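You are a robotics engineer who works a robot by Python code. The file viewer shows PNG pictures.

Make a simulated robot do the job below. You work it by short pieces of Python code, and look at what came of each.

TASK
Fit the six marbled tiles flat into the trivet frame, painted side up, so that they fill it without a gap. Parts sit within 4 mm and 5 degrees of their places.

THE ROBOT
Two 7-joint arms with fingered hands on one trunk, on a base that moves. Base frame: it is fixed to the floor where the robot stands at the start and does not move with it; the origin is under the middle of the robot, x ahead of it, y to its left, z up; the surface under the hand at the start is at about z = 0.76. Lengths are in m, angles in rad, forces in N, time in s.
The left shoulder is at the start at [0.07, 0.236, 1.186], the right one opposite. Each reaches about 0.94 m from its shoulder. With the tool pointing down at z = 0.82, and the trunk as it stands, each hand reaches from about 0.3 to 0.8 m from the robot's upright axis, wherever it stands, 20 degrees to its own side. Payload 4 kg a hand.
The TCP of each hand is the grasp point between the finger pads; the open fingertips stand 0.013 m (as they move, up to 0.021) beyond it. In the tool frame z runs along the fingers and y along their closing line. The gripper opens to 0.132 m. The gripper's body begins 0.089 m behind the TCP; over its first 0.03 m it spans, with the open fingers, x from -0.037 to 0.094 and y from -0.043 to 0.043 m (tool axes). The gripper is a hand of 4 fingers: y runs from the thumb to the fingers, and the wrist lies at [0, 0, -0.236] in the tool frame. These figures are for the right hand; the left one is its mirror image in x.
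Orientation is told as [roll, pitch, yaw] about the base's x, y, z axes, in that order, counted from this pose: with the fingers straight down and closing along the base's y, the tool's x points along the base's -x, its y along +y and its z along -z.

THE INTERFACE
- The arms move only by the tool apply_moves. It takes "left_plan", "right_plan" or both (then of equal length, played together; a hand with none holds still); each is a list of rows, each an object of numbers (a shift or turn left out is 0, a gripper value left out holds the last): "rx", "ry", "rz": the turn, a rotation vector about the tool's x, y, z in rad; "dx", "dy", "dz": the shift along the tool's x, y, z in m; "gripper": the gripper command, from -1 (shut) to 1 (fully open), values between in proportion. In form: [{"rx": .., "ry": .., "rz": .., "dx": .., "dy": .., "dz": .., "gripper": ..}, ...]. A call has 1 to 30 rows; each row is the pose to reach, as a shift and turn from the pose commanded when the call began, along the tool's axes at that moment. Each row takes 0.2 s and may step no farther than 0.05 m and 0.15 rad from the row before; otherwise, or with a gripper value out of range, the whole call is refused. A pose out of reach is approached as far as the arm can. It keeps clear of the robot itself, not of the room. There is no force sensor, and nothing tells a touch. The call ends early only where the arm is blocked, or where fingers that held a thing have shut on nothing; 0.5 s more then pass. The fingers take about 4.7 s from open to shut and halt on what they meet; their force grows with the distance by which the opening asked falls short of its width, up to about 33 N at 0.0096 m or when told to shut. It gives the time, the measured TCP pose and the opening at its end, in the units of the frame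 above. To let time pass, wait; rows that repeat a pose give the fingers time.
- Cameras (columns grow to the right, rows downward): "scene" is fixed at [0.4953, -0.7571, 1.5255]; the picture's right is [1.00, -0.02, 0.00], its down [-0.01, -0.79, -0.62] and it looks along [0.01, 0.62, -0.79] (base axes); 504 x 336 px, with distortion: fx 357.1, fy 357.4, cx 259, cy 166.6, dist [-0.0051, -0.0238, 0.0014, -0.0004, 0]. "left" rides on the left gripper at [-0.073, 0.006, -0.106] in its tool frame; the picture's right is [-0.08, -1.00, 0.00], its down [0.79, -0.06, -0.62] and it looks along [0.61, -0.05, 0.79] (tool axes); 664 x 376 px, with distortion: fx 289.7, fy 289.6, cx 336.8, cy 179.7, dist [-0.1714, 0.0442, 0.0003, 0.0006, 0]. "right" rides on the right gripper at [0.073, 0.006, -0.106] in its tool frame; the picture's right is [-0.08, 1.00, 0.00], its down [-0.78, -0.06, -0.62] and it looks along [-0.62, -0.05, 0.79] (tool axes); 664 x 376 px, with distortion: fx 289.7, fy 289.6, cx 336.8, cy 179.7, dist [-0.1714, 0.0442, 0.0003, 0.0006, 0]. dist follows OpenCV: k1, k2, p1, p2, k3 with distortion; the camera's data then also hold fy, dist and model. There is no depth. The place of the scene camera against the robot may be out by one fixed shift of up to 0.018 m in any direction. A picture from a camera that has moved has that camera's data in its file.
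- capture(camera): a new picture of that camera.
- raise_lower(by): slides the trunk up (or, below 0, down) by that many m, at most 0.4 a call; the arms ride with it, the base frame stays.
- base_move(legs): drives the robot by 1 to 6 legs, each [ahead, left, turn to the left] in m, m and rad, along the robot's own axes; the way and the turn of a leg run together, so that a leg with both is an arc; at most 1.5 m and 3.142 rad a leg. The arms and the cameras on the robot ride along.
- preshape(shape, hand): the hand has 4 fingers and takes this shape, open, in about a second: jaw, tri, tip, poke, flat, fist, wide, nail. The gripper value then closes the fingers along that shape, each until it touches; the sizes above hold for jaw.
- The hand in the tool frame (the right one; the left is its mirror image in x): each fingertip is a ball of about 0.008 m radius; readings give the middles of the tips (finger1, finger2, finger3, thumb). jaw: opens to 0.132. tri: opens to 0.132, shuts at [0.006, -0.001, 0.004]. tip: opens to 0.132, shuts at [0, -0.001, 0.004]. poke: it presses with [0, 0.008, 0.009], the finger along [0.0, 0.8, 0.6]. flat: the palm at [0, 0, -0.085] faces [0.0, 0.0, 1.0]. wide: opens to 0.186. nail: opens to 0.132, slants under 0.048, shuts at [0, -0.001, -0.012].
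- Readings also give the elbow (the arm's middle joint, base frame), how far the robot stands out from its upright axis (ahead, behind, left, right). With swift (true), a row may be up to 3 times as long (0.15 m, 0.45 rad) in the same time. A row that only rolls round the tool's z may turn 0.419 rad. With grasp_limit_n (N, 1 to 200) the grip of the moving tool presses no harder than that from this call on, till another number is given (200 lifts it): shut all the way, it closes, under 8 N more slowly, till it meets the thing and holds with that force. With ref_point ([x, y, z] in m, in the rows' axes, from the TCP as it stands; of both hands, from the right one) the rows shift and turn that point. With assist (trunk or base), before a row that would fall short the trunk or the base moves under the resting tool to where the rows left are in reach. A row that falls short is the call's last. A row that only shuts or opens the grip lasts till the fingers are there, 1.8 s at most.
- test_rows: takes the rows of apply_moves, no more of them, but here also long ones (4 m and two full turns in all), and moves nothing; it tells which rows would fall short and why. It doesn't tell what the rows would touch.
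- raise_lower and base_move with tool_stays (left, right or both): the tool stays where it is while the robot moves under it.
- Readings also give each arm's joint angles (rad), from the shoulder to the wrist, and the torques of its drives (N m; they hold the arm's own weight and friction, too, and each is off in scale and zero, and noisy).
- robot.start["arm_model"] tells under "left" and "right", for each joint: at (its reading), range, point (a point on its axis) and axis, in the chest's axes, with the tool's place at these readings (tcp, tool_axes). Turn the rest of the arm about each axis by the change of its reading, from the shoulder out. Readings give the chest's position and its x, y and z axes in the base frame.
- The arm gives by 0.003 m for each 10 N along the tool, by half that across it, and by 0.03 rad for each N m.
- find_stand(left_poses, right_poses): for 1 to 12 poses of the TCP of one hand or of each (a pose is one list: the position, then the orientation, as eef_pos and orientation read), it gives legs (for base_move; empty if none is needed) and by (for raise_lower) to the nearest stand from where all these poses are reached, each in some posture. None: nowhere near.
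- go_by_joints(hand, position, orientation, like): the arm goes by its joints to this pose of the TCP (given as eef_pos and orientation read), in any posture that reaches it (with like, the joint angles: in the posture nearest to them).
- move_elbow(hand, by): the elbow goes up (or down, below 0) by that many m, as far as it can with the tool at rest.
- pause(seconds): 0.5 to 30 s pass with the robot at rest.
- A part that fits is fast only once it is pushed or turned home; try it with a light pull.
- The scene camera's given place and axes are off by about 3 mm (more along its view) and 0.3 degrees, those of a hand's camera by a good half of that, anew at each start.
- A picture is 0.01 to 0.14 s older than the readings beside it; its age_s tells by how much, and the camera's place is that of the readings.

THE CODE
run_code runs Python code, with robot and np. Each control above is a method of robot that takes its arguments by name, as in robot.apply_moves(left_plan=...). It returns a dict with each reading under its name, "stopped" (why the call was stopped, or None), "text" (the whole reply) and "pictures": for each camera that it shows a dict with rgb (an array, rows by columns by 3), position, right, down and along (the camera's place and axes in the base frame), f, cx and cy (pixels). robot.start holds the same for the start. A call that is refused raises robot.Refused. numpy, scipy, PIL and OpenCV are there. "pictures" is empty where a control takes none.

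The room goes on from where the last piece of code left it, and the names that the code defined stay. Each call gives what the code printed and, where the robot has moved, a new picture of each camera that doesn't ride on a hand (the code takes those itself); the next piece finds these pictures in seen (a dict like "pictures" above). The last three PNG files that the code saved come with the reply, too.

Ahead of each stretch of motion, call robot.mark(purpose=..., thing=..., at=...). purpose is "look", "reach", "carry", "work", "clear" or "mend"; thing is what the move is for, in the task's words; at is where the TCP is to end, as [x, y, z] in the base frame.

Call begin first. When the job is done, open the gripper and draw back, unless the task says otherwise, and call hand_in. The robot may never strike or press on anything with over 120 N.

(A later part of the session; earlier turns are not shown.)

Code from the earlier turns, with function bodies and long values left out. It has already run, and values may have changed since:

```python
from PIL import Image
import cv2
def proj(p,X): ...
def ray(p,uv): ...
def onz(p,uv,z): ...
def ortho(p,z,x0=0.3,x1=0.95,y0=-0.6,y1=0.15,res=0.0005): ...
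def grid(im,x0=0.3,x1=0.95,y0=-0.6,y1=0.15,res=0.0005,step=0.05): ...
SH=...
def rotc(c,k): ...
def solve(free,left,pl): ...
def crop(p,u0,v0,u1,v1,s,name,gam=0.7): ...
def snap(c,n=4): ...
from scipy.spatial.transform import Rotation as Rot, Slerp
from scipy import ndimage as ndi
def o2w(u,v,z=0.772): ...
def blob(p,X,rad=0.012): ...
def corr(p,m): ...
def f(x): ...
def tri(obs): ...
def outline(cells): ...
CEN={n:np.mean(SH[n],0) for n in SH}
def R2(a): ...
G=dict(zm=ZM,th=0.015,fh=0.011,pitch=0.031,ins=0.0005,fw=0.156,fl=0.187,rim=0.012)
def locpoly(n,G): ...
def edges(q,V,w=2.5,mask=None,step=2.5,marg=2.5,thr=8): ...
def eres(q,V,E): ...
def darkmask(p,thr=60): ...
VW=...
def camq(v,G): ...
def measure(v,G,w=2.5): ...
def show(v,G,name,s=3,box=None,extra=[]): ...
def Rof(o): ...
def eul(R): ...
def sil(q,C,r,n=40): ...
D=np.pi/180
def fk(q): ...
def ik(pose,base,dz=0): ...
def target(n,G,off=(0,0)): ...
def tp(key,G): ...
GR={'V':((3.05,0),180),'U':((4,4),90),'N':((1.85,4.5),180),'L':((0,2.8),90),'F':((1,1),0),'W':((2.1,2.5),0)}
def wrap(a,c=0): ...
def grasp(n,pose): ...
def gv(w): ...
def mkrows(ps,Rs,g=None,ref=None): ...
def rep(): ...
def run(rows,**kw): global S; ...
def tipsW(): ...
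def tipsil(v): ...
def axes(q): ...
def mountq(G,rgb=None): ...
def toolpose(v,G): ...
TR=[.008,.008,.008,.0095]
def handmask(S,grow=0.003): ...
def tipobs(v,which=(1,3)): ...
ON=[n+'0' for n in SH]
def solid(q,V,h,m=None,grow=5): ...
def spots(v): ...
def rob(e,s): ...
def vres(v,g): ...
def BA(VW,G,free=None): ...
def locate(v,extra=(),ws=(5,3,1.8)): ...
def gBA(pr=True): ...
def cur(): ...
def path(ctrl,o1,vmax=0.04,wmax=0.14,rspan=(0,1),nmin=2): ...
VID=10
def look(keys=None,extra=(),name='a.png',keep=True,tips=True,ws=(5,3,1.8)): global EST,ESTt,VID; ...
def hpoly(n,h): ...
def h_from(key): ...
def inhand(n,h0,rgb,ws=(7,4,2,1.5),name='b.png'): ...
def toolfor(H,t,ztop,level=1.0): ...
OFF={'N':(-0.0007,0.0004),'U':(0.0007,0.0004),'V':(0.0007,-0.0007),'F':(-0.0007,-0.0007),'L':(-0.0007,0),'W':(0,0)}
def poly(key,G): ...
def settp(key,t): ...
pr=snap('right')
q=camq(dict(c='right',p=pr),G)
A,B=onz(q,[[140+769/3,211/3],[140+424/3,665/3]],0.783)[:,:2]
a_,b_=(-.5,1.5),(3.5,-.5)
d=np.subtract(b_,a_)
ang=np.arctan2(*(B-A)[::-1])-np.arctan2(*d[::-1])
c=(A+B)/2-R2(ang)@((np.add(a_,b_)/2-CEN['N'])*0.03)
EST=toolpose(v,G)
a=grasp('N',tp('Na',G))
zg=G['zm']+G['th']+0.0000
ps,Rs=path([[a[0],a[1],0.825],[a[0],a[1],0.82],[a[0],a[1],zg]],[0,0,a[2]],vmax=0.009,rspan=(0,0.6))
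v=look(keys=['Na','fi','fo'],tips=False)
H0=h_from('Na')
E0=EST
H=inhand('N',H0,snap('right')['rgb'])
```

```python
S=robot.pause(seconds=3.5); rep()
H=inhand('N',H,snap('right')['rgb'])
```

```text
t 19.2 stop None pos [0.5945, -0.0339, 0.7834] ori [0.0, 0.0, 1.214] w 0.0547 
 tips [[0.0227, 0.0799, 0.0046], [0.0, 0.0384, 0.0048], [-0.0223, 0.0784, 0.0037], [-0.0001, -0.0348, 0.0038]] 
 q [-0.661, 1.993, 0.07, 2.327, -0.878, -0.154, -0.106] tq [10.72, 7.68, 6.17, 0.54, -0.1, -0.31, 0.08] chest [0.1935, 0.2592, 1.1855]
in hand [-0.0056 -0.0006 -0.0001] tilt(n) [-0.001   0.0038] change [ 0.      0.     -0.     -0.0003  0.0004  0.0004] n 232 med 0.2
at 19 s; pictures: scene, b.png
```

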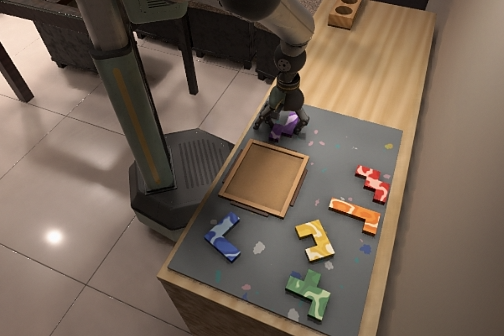

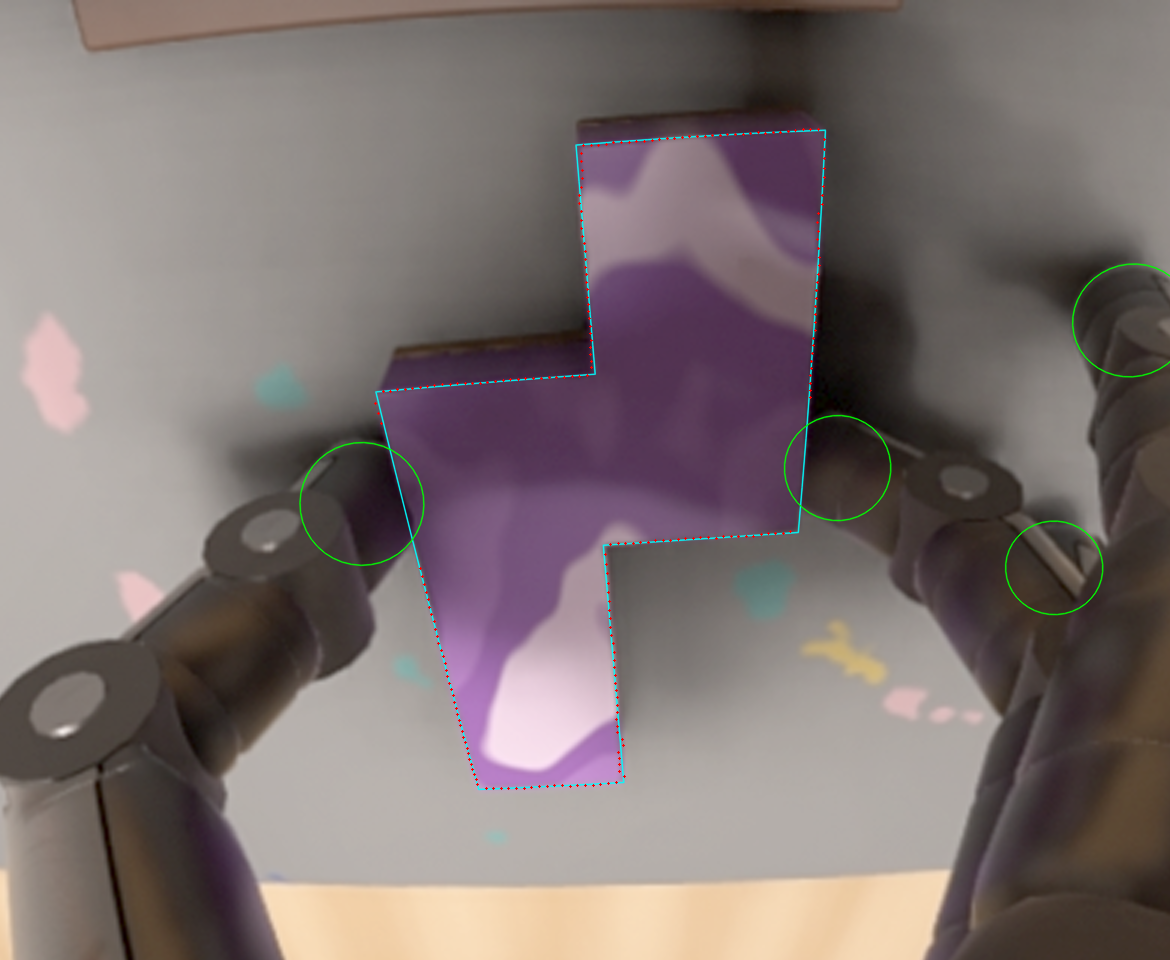

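```python
EST=E0; ESTt=S['t']
def path2(wps,o1,vmax=0.03,wmax=0.13,rspan=(0.1,0.9),rad=0.012,vend=0.008):
    """polyline with rounded corners, slow at both ends"""
    p0,Rc=cur(); o0=eul(Rc); o0[2]=wrap(o0[2],1); o1=np.array(o1,float); o1[2]=wrap(o1[2],1)
    W=np.array([p0]+[np.array(w,float) for w in wps]); pts=[W[0]]
    for i in range(1,len(W)-1):
        a=W[i-1]-W[i]; b=W[i+1]-W[i]; la,lb=np.linalg.norm(a),np.linalg.norm(b)
        A=W[i]+a/la*min(rad,la*.45); B=W[i]+b/lb*min(rad,lb*.45)
        pts+=[(1-t)**2*A+2*t*(1-t)*W[i]+t*t*B for t in np.linspace(0,1,12)]
    pts=np.array(pts+[W[-1]]); s=np.r_[0,np.cumsum(np.linalg.norm(np.diff(pts,axis=0),axis=1))]
    t=np.linspace(0,s[-1],801); B=np.stack([np.interp(t,s,pts[:,i]) for i in range(3)],1)
    u=np.clip((t/s[-1]-rspan[0])/(rspan[1]-rspan[0]),0,1); O=o0+u[:,None]*(o1-o0)
    sp=np.minimum(vmax,vend+0.5*np.minimum(t,s[-1]-t))
    c=np.r_[0,np.cumsum(np.maximum(np.diff(t)/sp[1:],np.linalg.norm(np.diff(O,axis=0),axis=1)/wmax))]
    n=int(np.ceil(c[-1])); cs=np.linspace(0,c[-1],n+1)[1:]
    return np.stack([np.interp(cs,c,B[:,i]) for i in range(3)],1),[Rof(o) for o in np.stack([np.interp(cs,c,O[:,i]) for i in range(3)],1)]
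zr=G['zm']+G['fh']
pt,o=toolfor(H,target('N',G,OFF['N']),zr+G['th']+0.004,0); p,R=cur(); print(pt,o)
robot.mark(purpose='carry',thing='purple tile',at=[pt[0],pt[1],0.793])
ps,Rs=path2([[p[0],p[1],0.806],[pt[0],pt[1],0.806],pt],o,rspan=(0.12,0.92))
rows=mkrows(ps,Rs); t=robot.test_rows(right_plan=rows); print(len(rows),t['text'][:40])
if 'every row' in t['text']:
    run(rows)
    H=inhand('N',H,snap('right')['rgb'])
```

```text
[ 0.5529 -0.1403  0.7985] [ 0.     -0.      2.7333]
15 every row is in reach
right fingertips a
t 22.6 stop None pos [0.5523, -0.1399, 0.7987] ori [-0.006, -0.001, 2.73] w 0.0543 
 tips [[0.0227, 0.0799, 0.0046], [0.0001, 0.0373, 0.005], [-0.0223, 0.0784, 0.0037], [-0.0001, -0.0348, 0.0038]] 
 q [-0.094, 2.135, -0.747, 2.325, -0.581, -0.051, -1.962] tq [6.22, 11.18, 5.07, 0.27, -0.16, -0.26, 0.12] chest [0.1935, 0.2585, 1.1855]
in hand [-0.0058 -0.0007  0.0003] tilt(n) [-0.0032  0.0108] change [-0.0002 -0.0001  0.0004  0.007   0.0022  0.0006] n 231 med 0.19
at 23 s; pictures: scene, b.png
```

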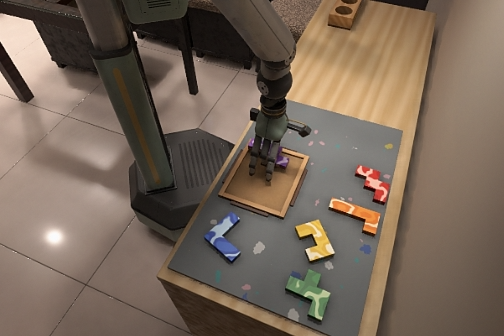

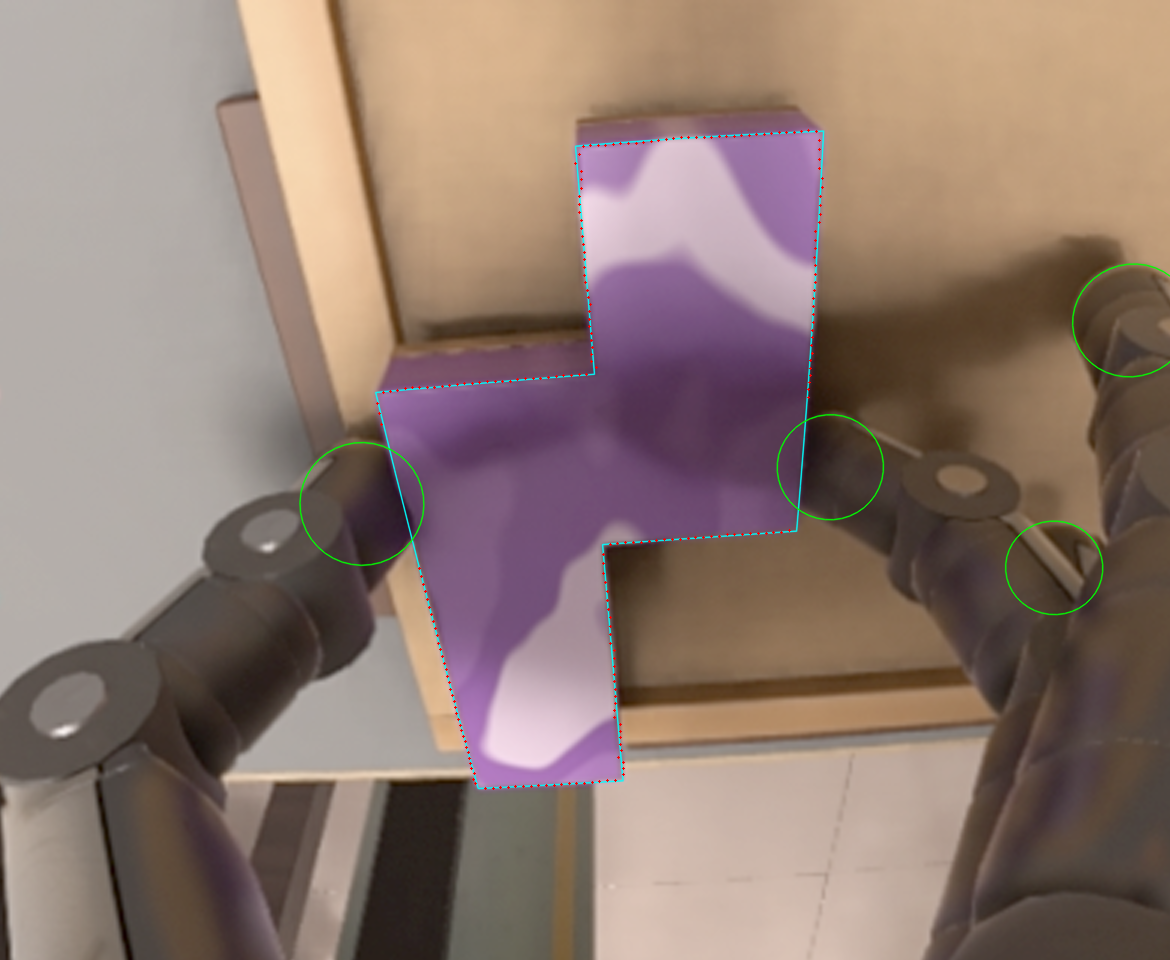

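```python
def edges(q,V,w=2.5,mask=None,step=2.5,marg=2.5,thr=8,only=None):
    img=q['rgb'].astype(np.float32); out=[]
    for i in range(len(V)):
        if only is not None and not only[i]: continue
        A,B=V[i],V[(i+1)%len(V)]; tt=np.linspace(0,1,201); XX=A+np.outer(tt,B-A); dd=XX-q['position']
        ok=dd@q['along']/np.linalg.norm(dd,axis=1)>0.5
        if ok.sum()<3: continue
        tt=tt[ok]; uu=proj(q,XX[ok]); sl=np.r_[0,np.cumsum(np.linalg.norm(np.diff(uu,axis=0),axis=1))]; Lp=sl[-1]
        if Lp<2*marg+1: continue
        for t in np.interp(np.linspace(marg,Lp-marg,min(80,max(2,int((Lp-2*marg)/step)+1))),sl,tt):
            X=A+(B-A)*t; u=proj(q,X); d=proj(q,X+(B-A)*1e-3)-u; d/=np.linalg.norm(d); n=np.array([-d[1],d[0]])
            if not(w+3<u[0]<img.shape[1]-w-3 and w+3<u[1]<img.shape[0]-w-3): continue
            if mask is not None and mask[int(u[1]),int(u[0])]: continue
            ss=np.arange(-w-1,w+1.01,0.25); pts=u+ss[:,None,None]*n+np.array([-1,0,1])[None,:,None]*d*0.8
            pr=np.stack([ndi.map_coordinates(img[...,c],[pts[...,1],pts[...,0]],order=1) for c in range(3)],-1).mean(1)
            g=np.linalg.norm(ndi.gaussian_filter1d(pr,2,axis=0,order=1,mode='nearest'),axis=1)*4
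            j=4+np.argmax(g[4:-4]*np.exp(-0.5*(ss[4:-4]/w)**2))
            while 0<j<len(g)-1 and (g[j+1]>g[j] or g[j-1]>g[j]): j+=1 if g[j+1]>g[j] else -1
            if j<4 or j>len(g)-5 or g[j]<thr: continue
            o=ss[j]+0.25*0.5*(g[j-1]-g[j+1])/(g[j-1]-2*g[j]+g[j+1]-1e-9)
            out.append([i,t,*(u+o*n),*n,g[j]])
    return np.array(out).reshape(-1,7)
def measure(v,G,w=2.5):
    q=camq(v,G); v['E']={}; tiles=[k for k in v['keys'] if k[0] in SH]
    occ={k:solid(q,poly(k,G),[0,0,-0.007 if k[1].isdigit() and k[1]!='0' else -0.003],None,2 if v['c']!='scene' else 1) for k in tiles}
    for k in v['keys']:
        m=v['mask'] if v['mask'] is not None else np.zeros(q['rgb'].shape[:2],bool)
        if k[0]=='f':
            for t in tiles: m=m|occ[t]
        v['E'][k]=edges(q,poly(k,G),w,m,thr=5)
def look(keys=None,extra=(),name='a.png',keep=True,tips=True,ws=(5,3,1.8),held=None):
    global EST,ESTt,VID
    VID+=1; v=dict(c='right',p=snap('right'),keys=list(keys or ON+['fi','fo']),mask=handmask(S),sp={},id=VID,S=S)
    if held: v['mask']=solid(mountq(G,v['p']['rgb']),hpoly(held,H),-H[1][:,2]*G['th'],v['mask'],4)
    elif tips: v['tips']=tipobs(v)
    locate(v,extra,ws); EST=toolpose(v,G); ESTt=S['t']
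    sd=BA([v],G,lambda k:k.startswith('v%d_'%v['id']))
    print('tool',EST[0],eul(EST[1]),{k:len(E) for k,E in v['E'].items() if len(E)},list(v['sp']),'sd',np.array(list(sd.values())))
    if keep: VW.append(v)
    show(v,G,name,2,extra=tipsil(v)); return v
def relf(t,n):
    t0=target(n,G); return np.r_[R2(-G['f_a'])@(t[:2]-t0[:2])*1000,wrap(t[2]-t0[2])/D].round(2)
def heldpose(n):
    p,R=cur(); c=p+R@H[0]; Rw=R@H[1]; t=np.r_[c[:2],np.arctan2(Rw[1,0],Rw[0,0])]; Vb=p+hpoly(n,H)@R.T-Rw[:,2]*G['th']
    print(n,'off nominal (mm,mm,deg)',relf(t,n),'tilt',Rw[:2,2],'bottom over rim (mm)',((Vb[:,2]-G['zm']-G['fh'])*1000).round(1),'tips over rim',((tipsW()[:,2]-TR-G['zm']-G['fh'])*1000).round(1))
    return t
ON.remove('Na')
v=look(held='N'); heldpose('N')
def scenecheck(n,name='c.png'):
    vs=dict(c='scene',p=snap('scene',2),keys=[k for k in ON]+['fi','fo'],mask=None,id=-1); p,R=cur()
    show(vs,G,name,10,(212,125,318,222),[p+hpoly(n,H)@R.T] if n else [])
scenecheck('N')
```

```text
tool [ 0.5521 -0.1404  0.799 ] [-0.0042 -0.0015  2.7319] {'fi': 77, 'fo': 84} ['a', 'b'] sd [0.0002 0.0002 0.0002 0.0012 0.0009 0.0009]
N off nominal (mm,mm,deg) [-1.52  0.08 -0.12] tilt [-0.0075 -0.013 ] bottom over rim (mm) [4.2 4.1 4.6 4.4 4.  4.1 3.7 3.8] tips over rim [6.1 5.9 7.1 6. ]
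at 23 s; pictures: a.png, c.png
```

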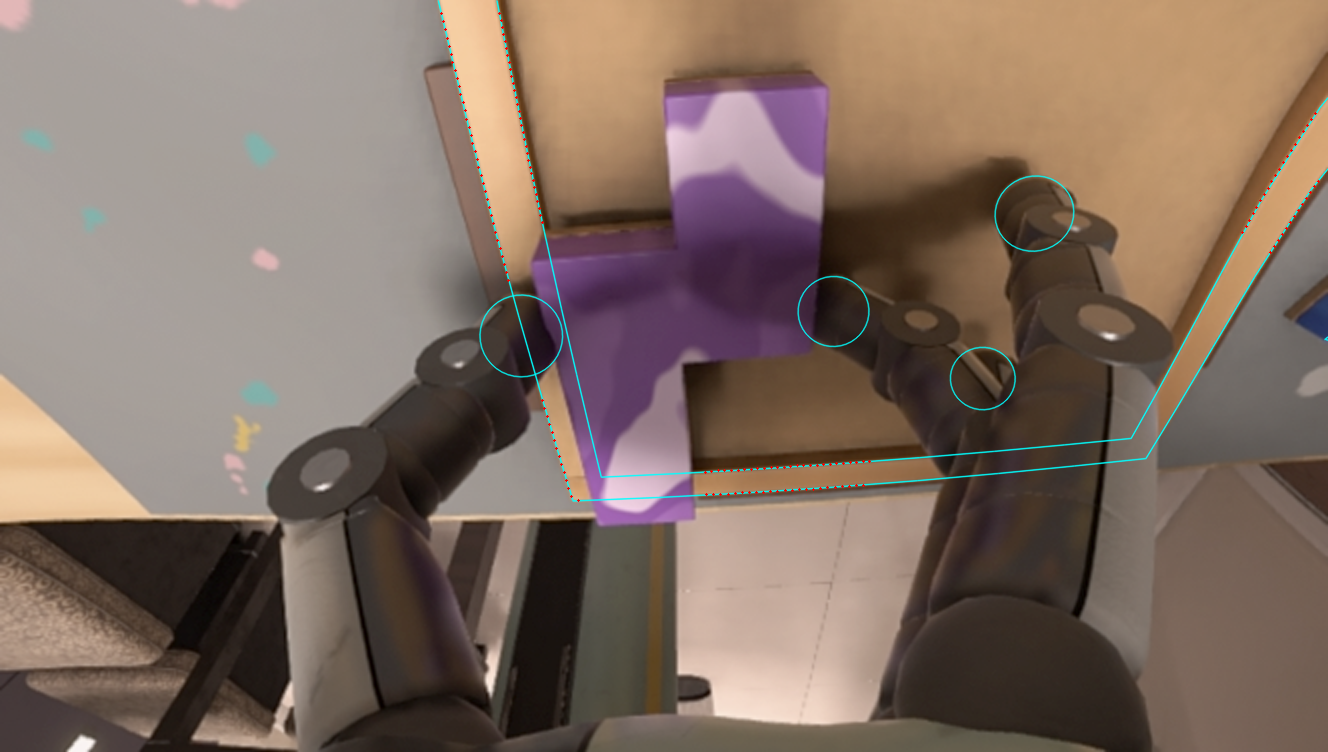

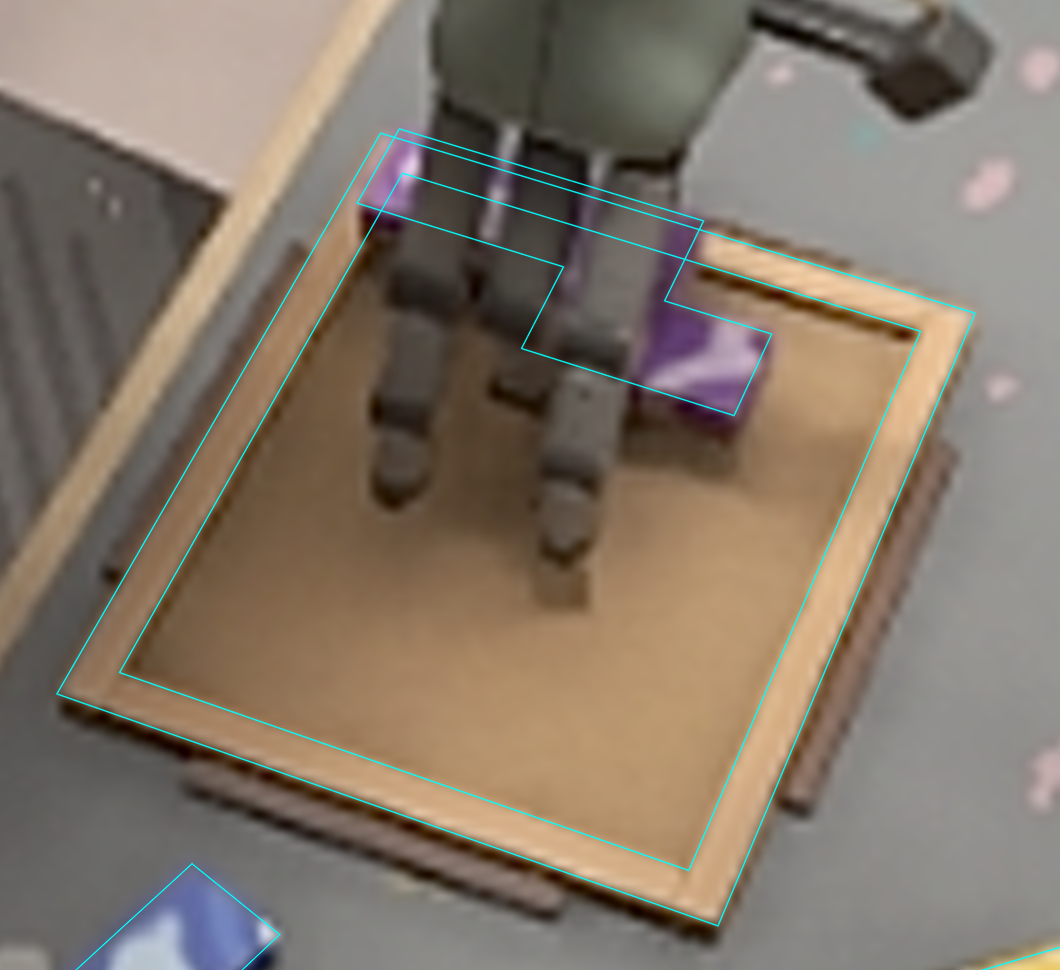

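```python
def lower(n,off,zbot,level=1.0,da=0):
    t=target(n,G,off); t[2]+=da
    pt,o=toolfor(H,t,zbot+G['th'],level); p,R=cur(); dz=p[2]-pt[2]
    ps=[pt+[0,0,dz*f] for f in(0.8,0.5,0.2,0)]
    print('delta',pt-p,o-eul(R)); run(mkrows(ps,[Rof(o)]*4))
def check(n):
    global H,v
    H=inhand(n,H,snap('right')['rgb'],ws=(4,2,1.5)); v=look(held=n); return heldpose(n)
lower('N',(-0.0004,0.0002),zr-0.0022)
check('N')
```

```text
delta [ 0.0011 -0.0003 -0.0063] [ 0.0149 -0.0017  0.002 ]
t 23.6 stop None pos [0.554, -0.141, 0.7954] ori [0.009, -0.004, 2.734] w 0.0543 
 tips [[0.0227, 0.0799, 0.0046], [0.0004, 0.0376, 0.0046], [-0.0223, 0.0784, 0.0037], [0.0003, -0.0336, 0.0037]] 
 q [-0.119, 2.115, -0.717, 2.314, -0.606, -0.063, -1.953] tq [5.58, 9.66, 3.36, -0.64, -0.21, -0.39, 0.06] chest [0.193, 0.2604, 1.1865]
in hand [-0.0058 -0.0003  0.0003] tilt(n) [-0.0003  0.016 ] change [-0.      0.0003 -0.0001  0.0052 -0.0029 -0.    ] n 229 med 0.21
tool [ 0.5529 -0.1401  0.7949] [ 0.01   -0.0047  2.734 ] {'fi': 73, 'fo': 82} ['a', 'b'] sd [0.0002 0.0002 0.0002 0.0012 0.0009 0.0009]
N off nominal (mm,mm,deg) [-0.96  0.4   0.  ] tilt [ 0.0016 -0.0073] bottom over rim (mm) [-0.2 -0.   0.1  0.5  0.4  0.1 -0.1 -0.4] tips over rim [3.1 2.8 4.2 1.5]
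at 24 s; pictures: scene, b.png, a.png
```

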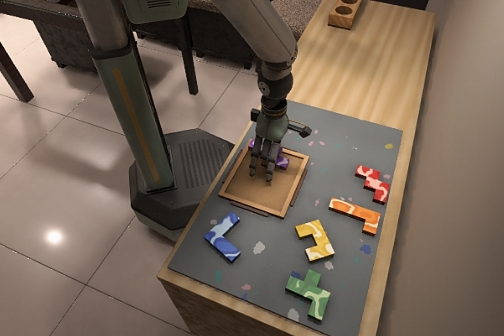

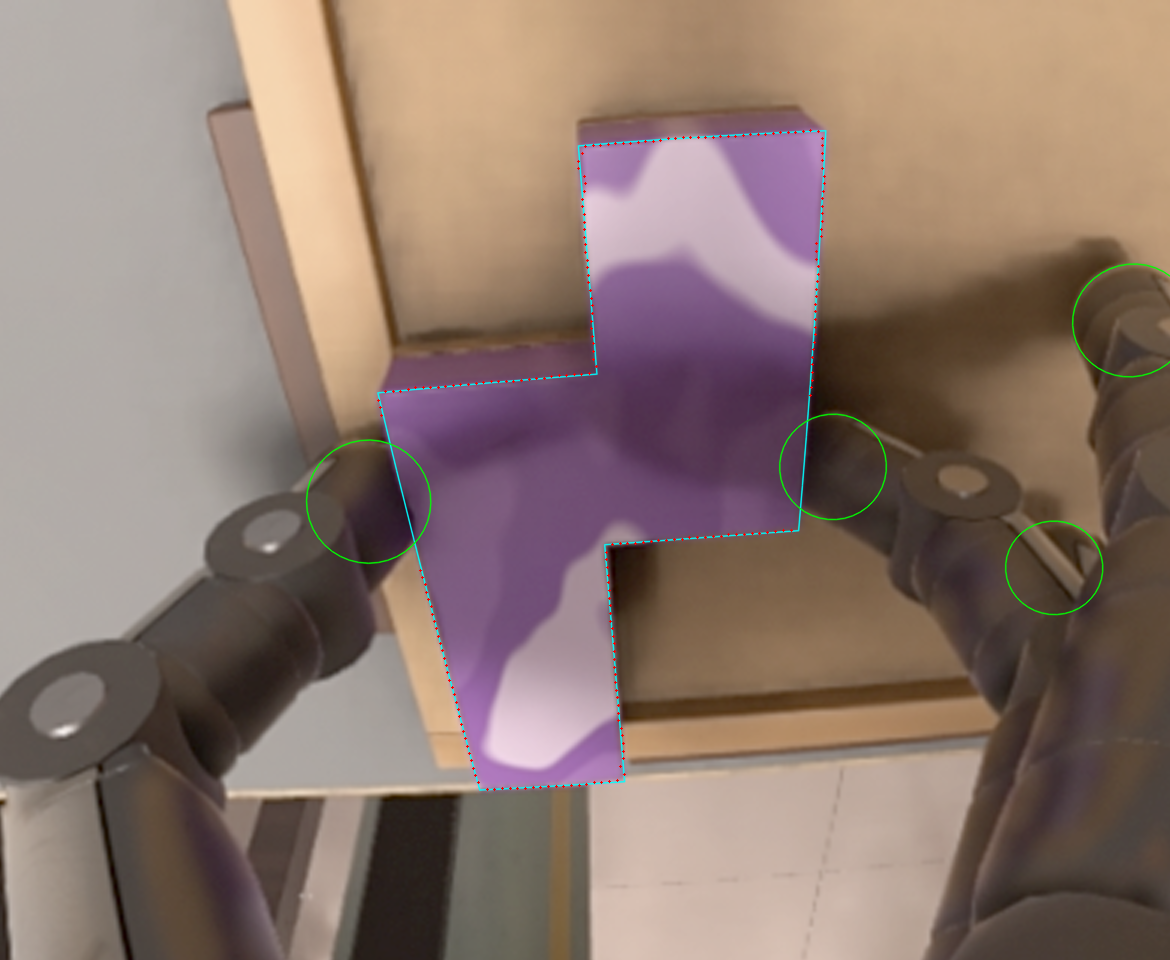

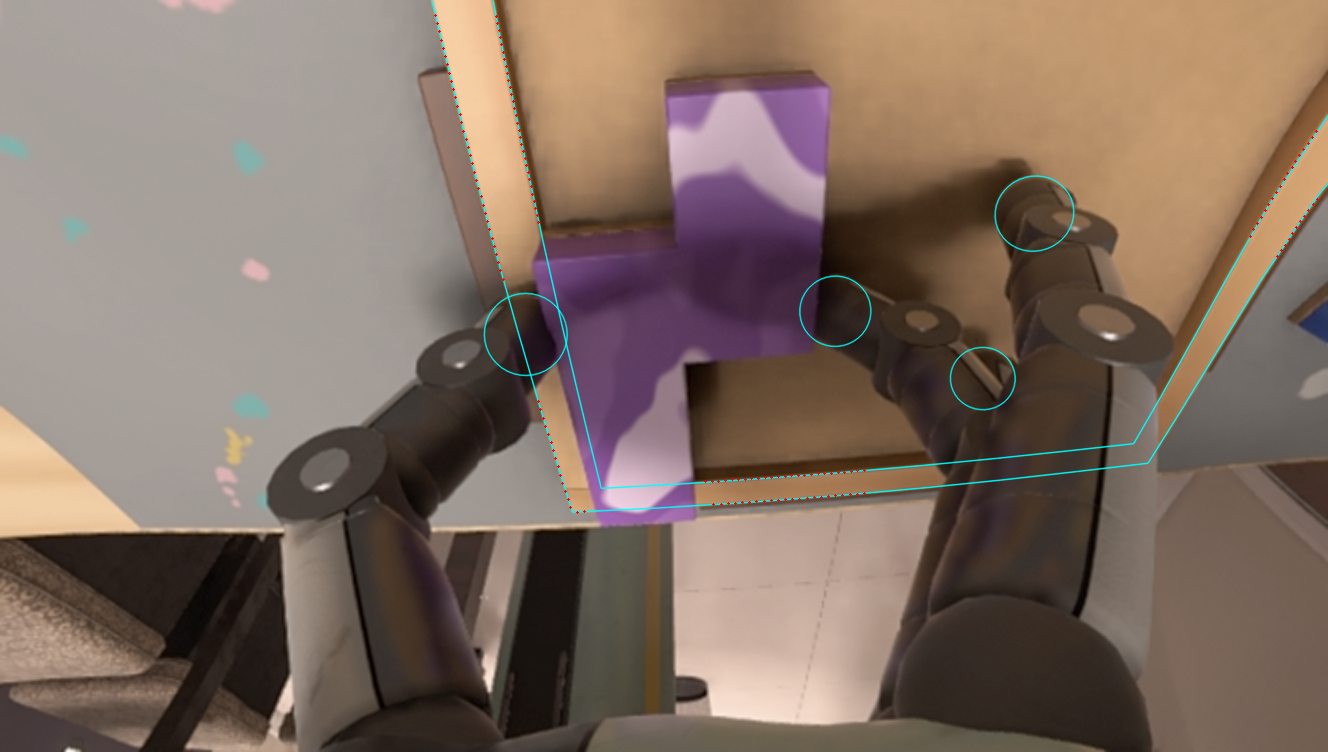

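```python
def zoom(v,box,s,name,polys=[],gam=0.6):
    q=camq(v,G); u0,v0,u1,v1=box
    im=cv2.resize((255*(q['rgb'][v0:v1,u0:u1]/255.)**gam).astype(np.uint8),None,fx=s,fy=s,interpolation=cv2.INTER_CUBIC)
    for V,col in polys:
        pts=np.concatenate([np.linspace(V[i],V[(i+1)%len(V)],max(2,int(np.linalg.norm(V[i]-V[(i+1)%len(V)])/0.001))) for i in range(len(V))]); d=pts-q['position']
        for u in proj(q,pts[d@q['along']/np.linalg.norm(d,axis=1)>0.5]): cv2.circle(im,tuple(int(a) for a in (u+.5-[u0,v0])*s),1,col,-1)
    Image.fromarray(im).save(name)
def heldW(n,bot=False):
    p,R=cur(); return p+(hpoly(n,H)-(H[1][:,2]*G['th'] if bot else 0))@R.T
v['p']=snap('right',10)
zoom(v,(225,90,315,190),12,'a.png',[(poly('fi',G),(0,255,255)),(heldW('N',True),(255,0,0))])
zoom(v,(225,90,315,190),12,'b.png',gam=0.8)
def jac(S):
    q=np.array(S['right_joint angles']); Rb=np.array(S['chest axes']).T; t,R,_=fk(q); J=[]
    for i in range(7):
        d=q.copy(); d[i]+=1e-6; t2,R2_,_=fk(d); J.append(np.r_[Rb@(t2-t),Rb@Rot.from_matrix(R2_@R.T).as_rotvec()]/1e-6)
    return np.array(J)
print(jac(S)[:,2:5].T, np.subtract(S['right_joint torques'],VW[-2]['S']['right_joint torques']))
```

```text
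[[ 0.1838  0.2391  0.1425 -0.0062 -0.0022 -0.0008 -0.    ]
 [ 0.2436 -0.9631  0.2675  0.6115  0.7008  0.7118 -0.0023]
 [-0.9699 -0.2419 -0.8149  0.556  -0.7109  0.7024 -0.0076]] [-0.64 -1.52 -1.71 -0.91 -0.05 -0.13 -0.06]
at 24 s; pictures: a.png, b.png
```

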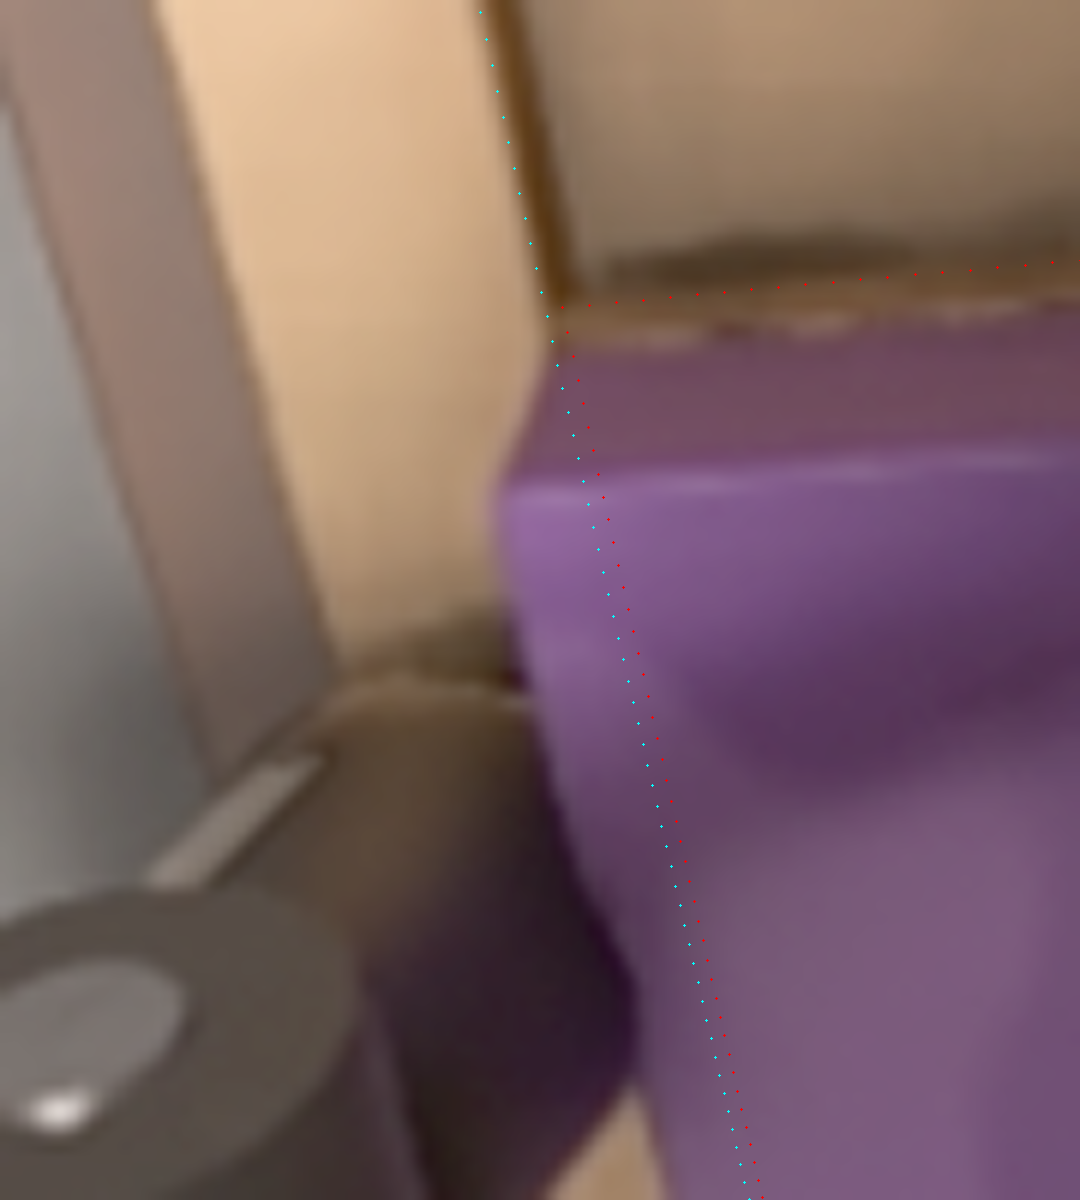

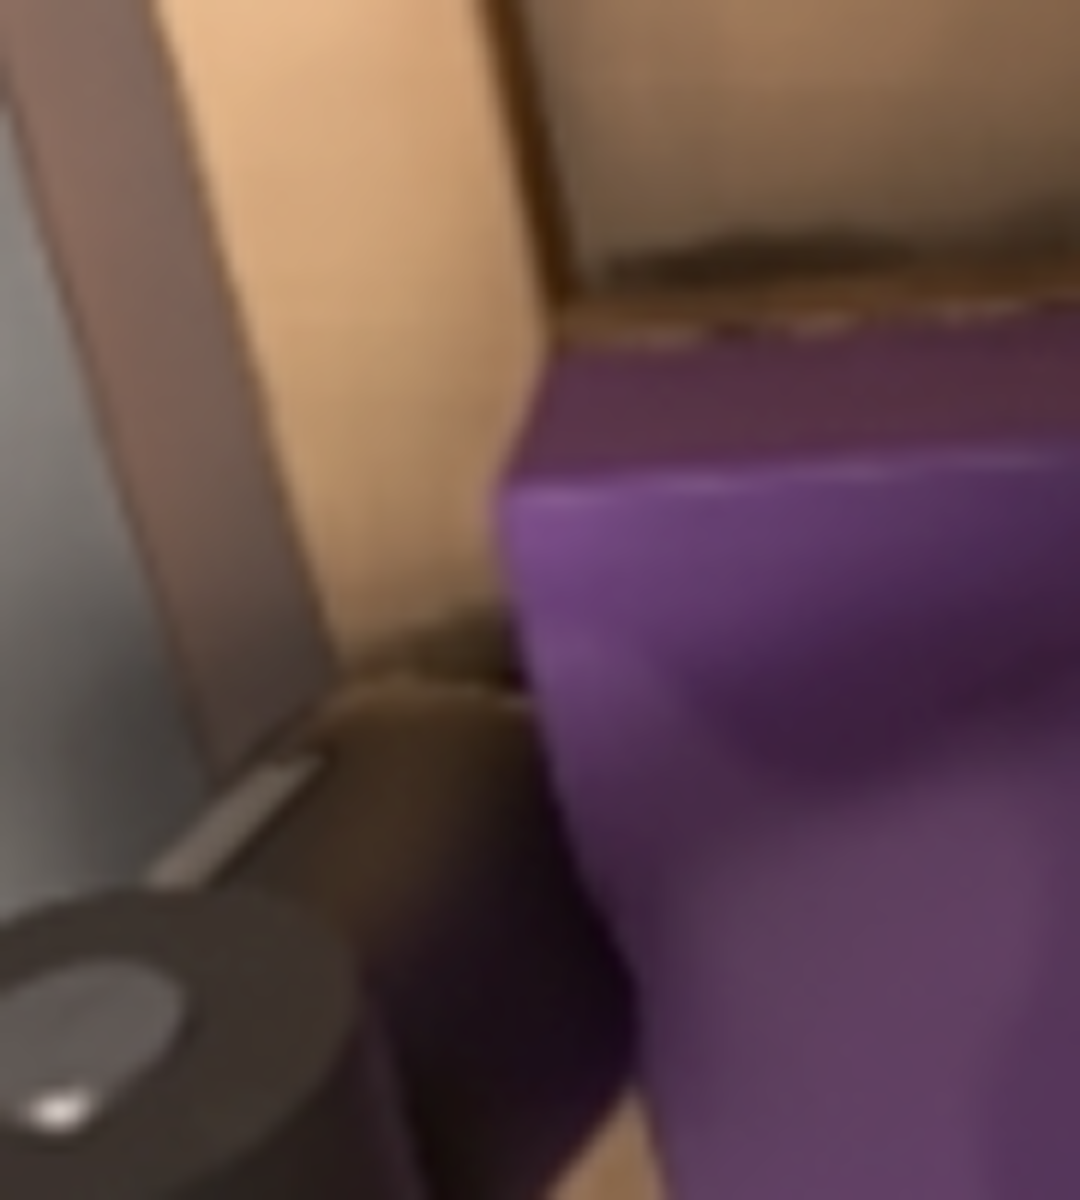

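```python
def nudge(df,dz,da=0,n=2):
    p,R=cur(); d=np.r_[R2(G['f_a'])@np.array(df),dz]/1000
    run(mkrows([p+d*[1,1,(i+1)/n] for i in range(n)],[Rot.from_euler('z',da*D).as_matrix()@R]*n))
nudge((0.4,-0.1),-1.8)
check('N')
```

```text
t 24.2 stop None pos [0.5543, -0.1406, 0.7951] ori [0.005, -0.003, 2.737] w 0.0544 
 tips [[0.0227, 0.0799, 0.0046], [0.0004, 0.0376, 0.0046], [-0.0223, 0.0784, 0.0037], [0.0003, -0.0336, 0.0037]] 
 q [-0.115, 2.114, -0.724, 2.314, -0.599, -0.065, -1.962] tq [4.87, 9.25, 3.21, -0.9, -0.1, -0.71, 0.07] chest [0.1927, 0.2606, 1.1864]
in hand [-0.0059  0.      0.0002] tilt(n) [0.0046 0.0216] change [-0.0001  0.0004 -0.0001  0.0056 -0.005  -0.0008] n 228 med 0.21
tool [ 0.5532 -0.1397  0.7945] [ 0.0051 -0.0029  2.7368] {'fi': 71, 'fo': 82} ['a', 'b'] sd [0.0002 0.0002 0.0002 0.0011 0.0008 0.0009]
N off nominal (mm,mm,deg) [-0.9   0.47  0.21] tilt [ 0.0004 -0.0181] bottom over rim (mm) [-0.7 -0.5 -0.   0.7  0.2 -0.3 -0.8 -1.2] tips over rim [2.3 2.2 3.4 1.2]
at 24 s; pictures: scene, b.png, a.png
```

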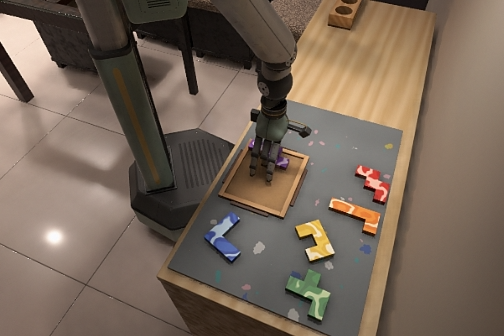

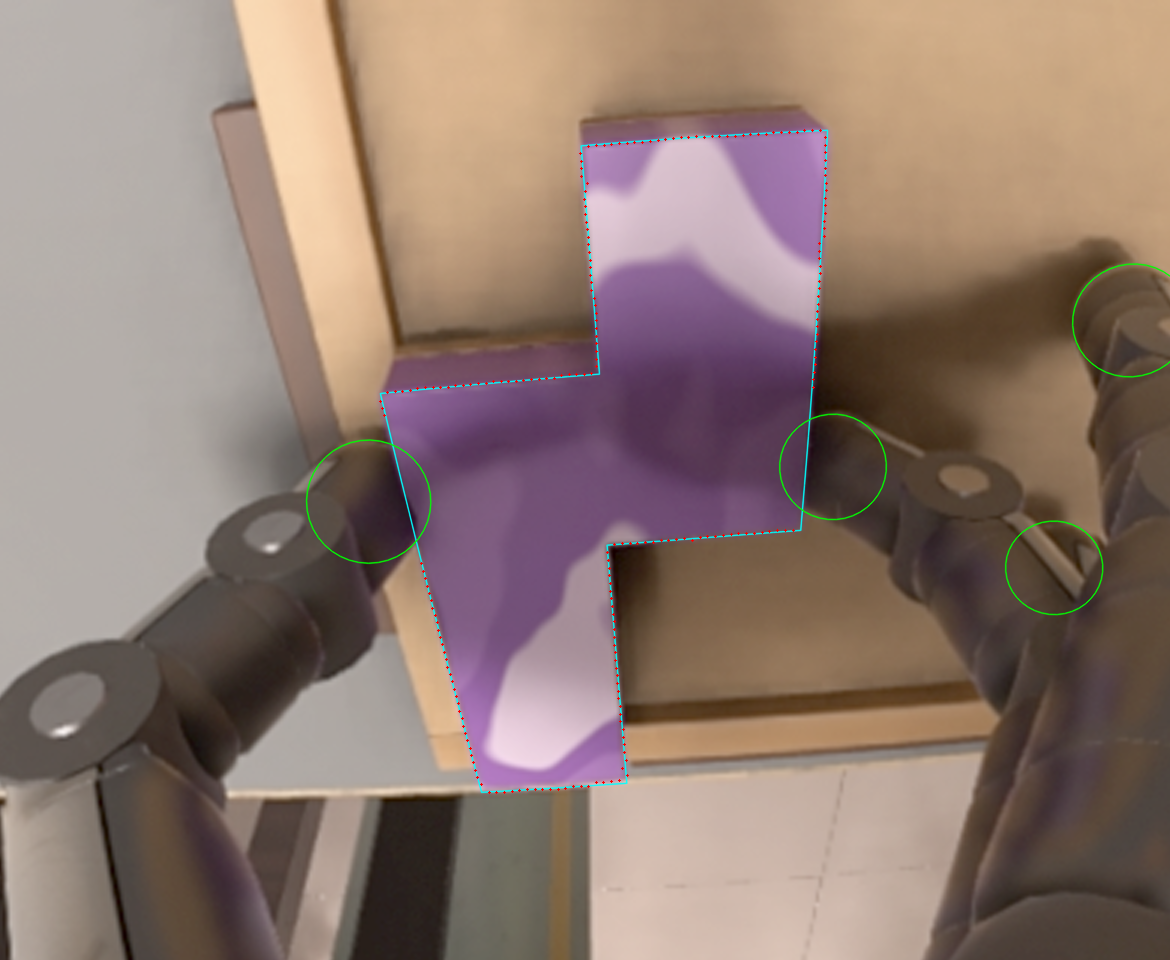

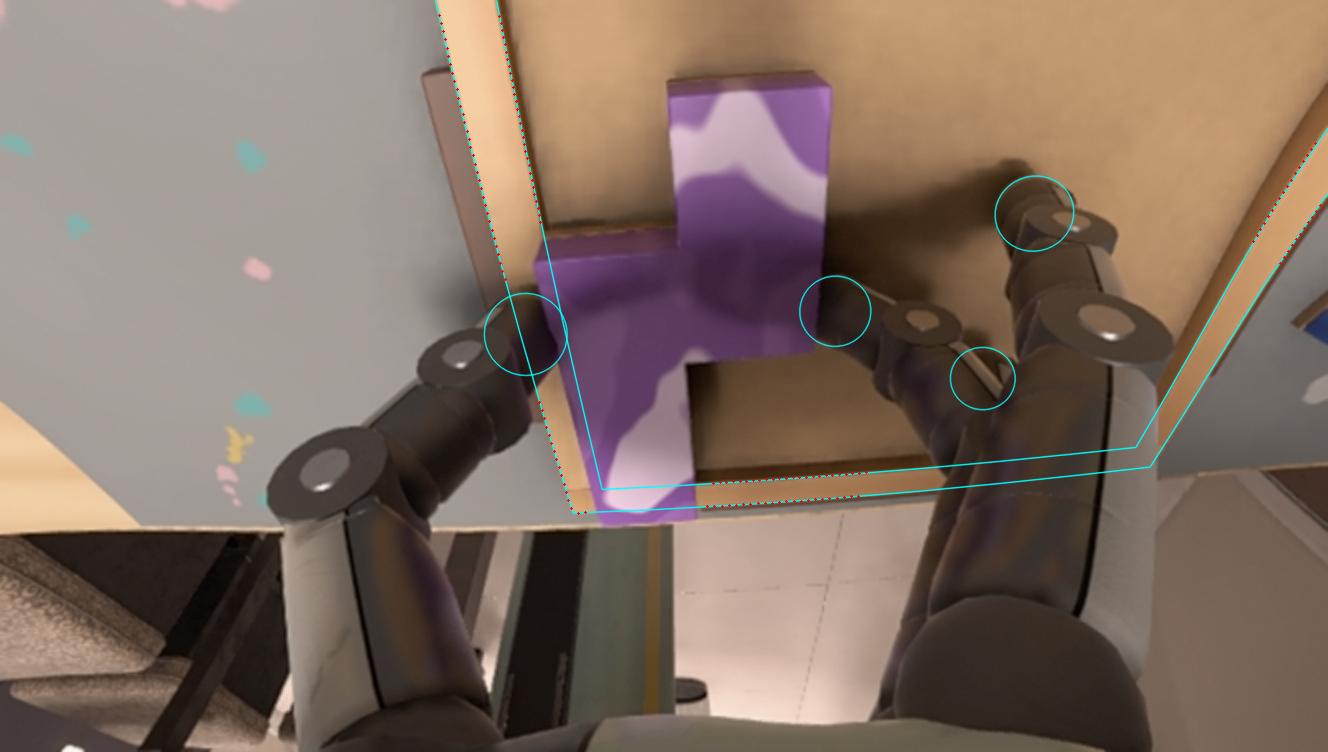

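```python
nudge((0.0,-1.1),1.9)
check('N')
```

```text
t 25.0 stop None pos [0.5522, -0.1407, 0.7948] ori [0.005, -0.004, 2.737] w 0.0541 
 tips [[0.0227, 0.0799, 0.0046], [-0.0006, 0.0367, 0.0059], [-0.0223, 0.0784, 0.0037], [0.0007, -0.035, 0.0037]] 
 q [-0.113, 2.117, -0.73, 2.313, -0.595, -0.059, -1.965] tq [5.23, 10.69, 4.1, -1.19, -0.37, -1.12, 0.21] chest [0.193, 0.2606, 1.1863]
in hand [-0.006  -0.0005  0.0004] tilt(n) [0.0056 0.019 ] change [-0.     -0.0006  0.0002 -0.0026 -0.0009  0.    ] n 228 med 0.23
tool [ 0.5529 -0.1405  0.7945] [ 0.0049 -0.0047  2.7375] {'fi': 72, 'fo': 82} ['a', 'b'] sd [0.0001 0.0002 0.0002 0.0012 0.0008 0.0009]
N off nominal (mm,mm,deg) [-0.92  0.2   0.24] tilt [ 0.0039 -0.0171] bottom over rim (mm) [-1.1 -0.8 -0.4  0.5  0.1 -0.5 -0.9 -1.5] tips over rim [2.3 0.9 3.4 1.2]
at 25 s; pictures: scene, b.png, a.png
```

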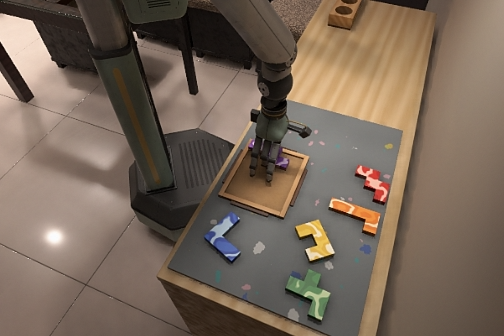

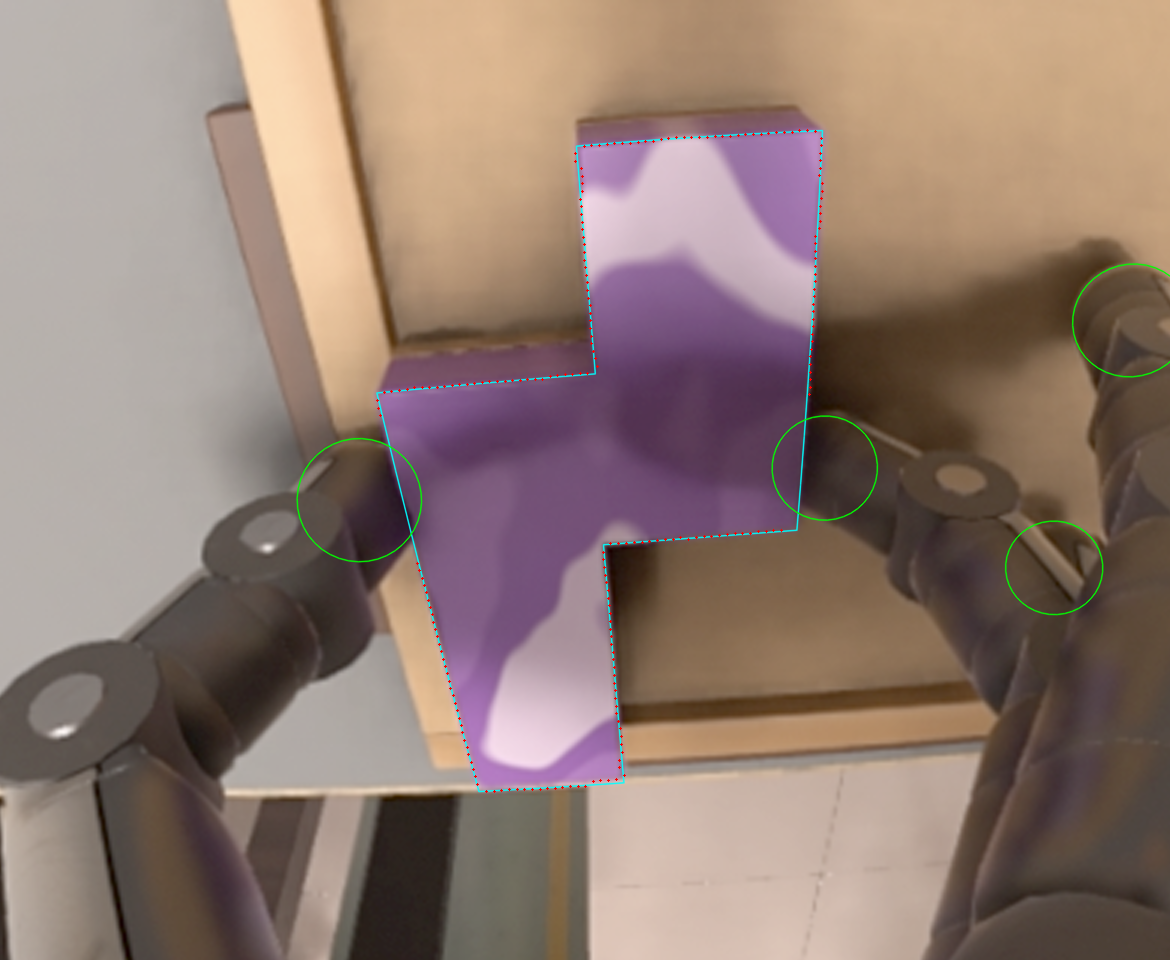

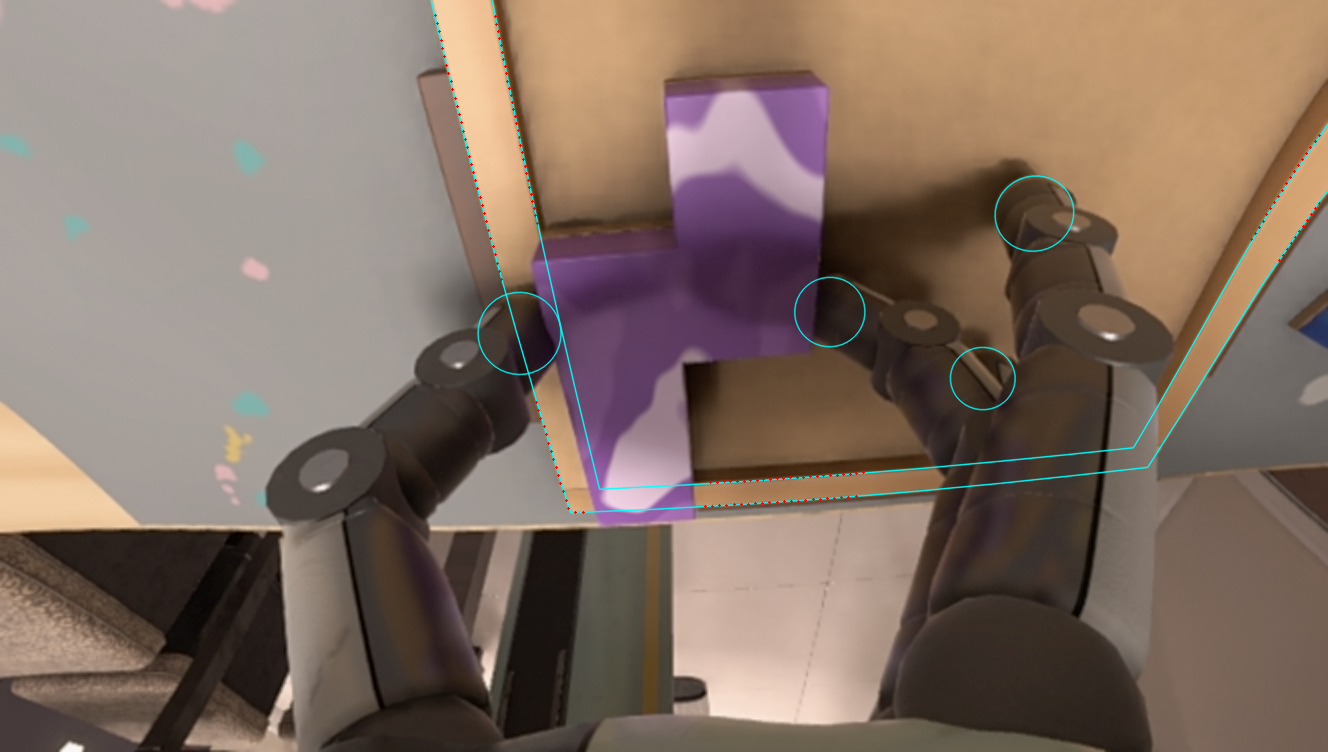

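```python
nudge((-0.4,1.0),1.9,n=1)
t=check('N'); r=relf(t,'N')
if -1.1<r[0]<0.6 and -0.6<r[1]<0.8:
    robot.mark(purpose='clear',thing='purple tile',at=list(cur()[0]))
    run([dict(gripper=gv(0.070))])
    settp('N1',t); ON.append('N1')
    hh=inhand('N',h_from('N1'),snap('right')['rgb'])
```

```text
t 25.3 stop None pos [0.5522, -0.1406, 0.795] ori [0.007, -0.004, 2.737] w 0.0544 
 tips [[0.0227, 0.0799, 0.0046], [-0.0006, 0.0367, 0.0059], [-0.0223, 0.0784, 0.0037], [0.0007, -0.035, 0.0037]] 
 q [-0.113, 2.117, -0.726, 2.314, -0.599, -0.061, -1.962] tq [5.92, 11.28, 4.7, -0.43, -0.19, -0.62, 0.11] chest [0.1931, 0.2604, 1.1862]
in hand [-0.006  -0.0005  0.0005] tilt(n) [0.0051 0.019 ] change [ 0.     -0.      0.     -0.      0.0004  0.0001] n 228 med 0.22
tool [ 0.5529 -0.1405  0.7947] [ 0.0068 -0.0042  2.7372] {'fi': 72, 'fo': 82} ['a', 'b'] sd [0.0002 0.0002 0.0002 0.0012 0.0008 0.0009]
N off nominal (mm,mm,deg) [-0.95  0.21  0.22] tilt [ 0.0037 -0.0149] bottom over rim (mm) [-0.9 -0.6 -0.2  0.6  0.2 -0.3 -0.7 -1.2] tips over rim [2.6 1.1 3.7 1.3]
t 26.7 stop None pos [0.5532, -0.1409, 0.7944] ori [0.014, -0.001, 2.733] w 0.0723 
 tips [[0.0231, 0.0989, -0.009], [-0.0001, 0.0443, 0.0056], [-0.023, 0.0991, -0.0091], [-0.0001, -0.046, 0.0038]] 
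 q [-0.122, 2.114, -0.714, 2.316, -0.611, -0.07, -1.951] tq [6.35, 11.19, 5.3, 0.3, -0.18, -0.22, 0.12] chest [0.1922, 0.2582, 1.1858]
in hand [-0.006   0.0002  0.0062] tilt(n) [-0.0014  0.0156] change [ 0.0004  0.0011 -0.0012  0.0016  0.0003  0.0072] n 258 med 0.19
at 27 s; pictures: scene, a.png, b.png
```

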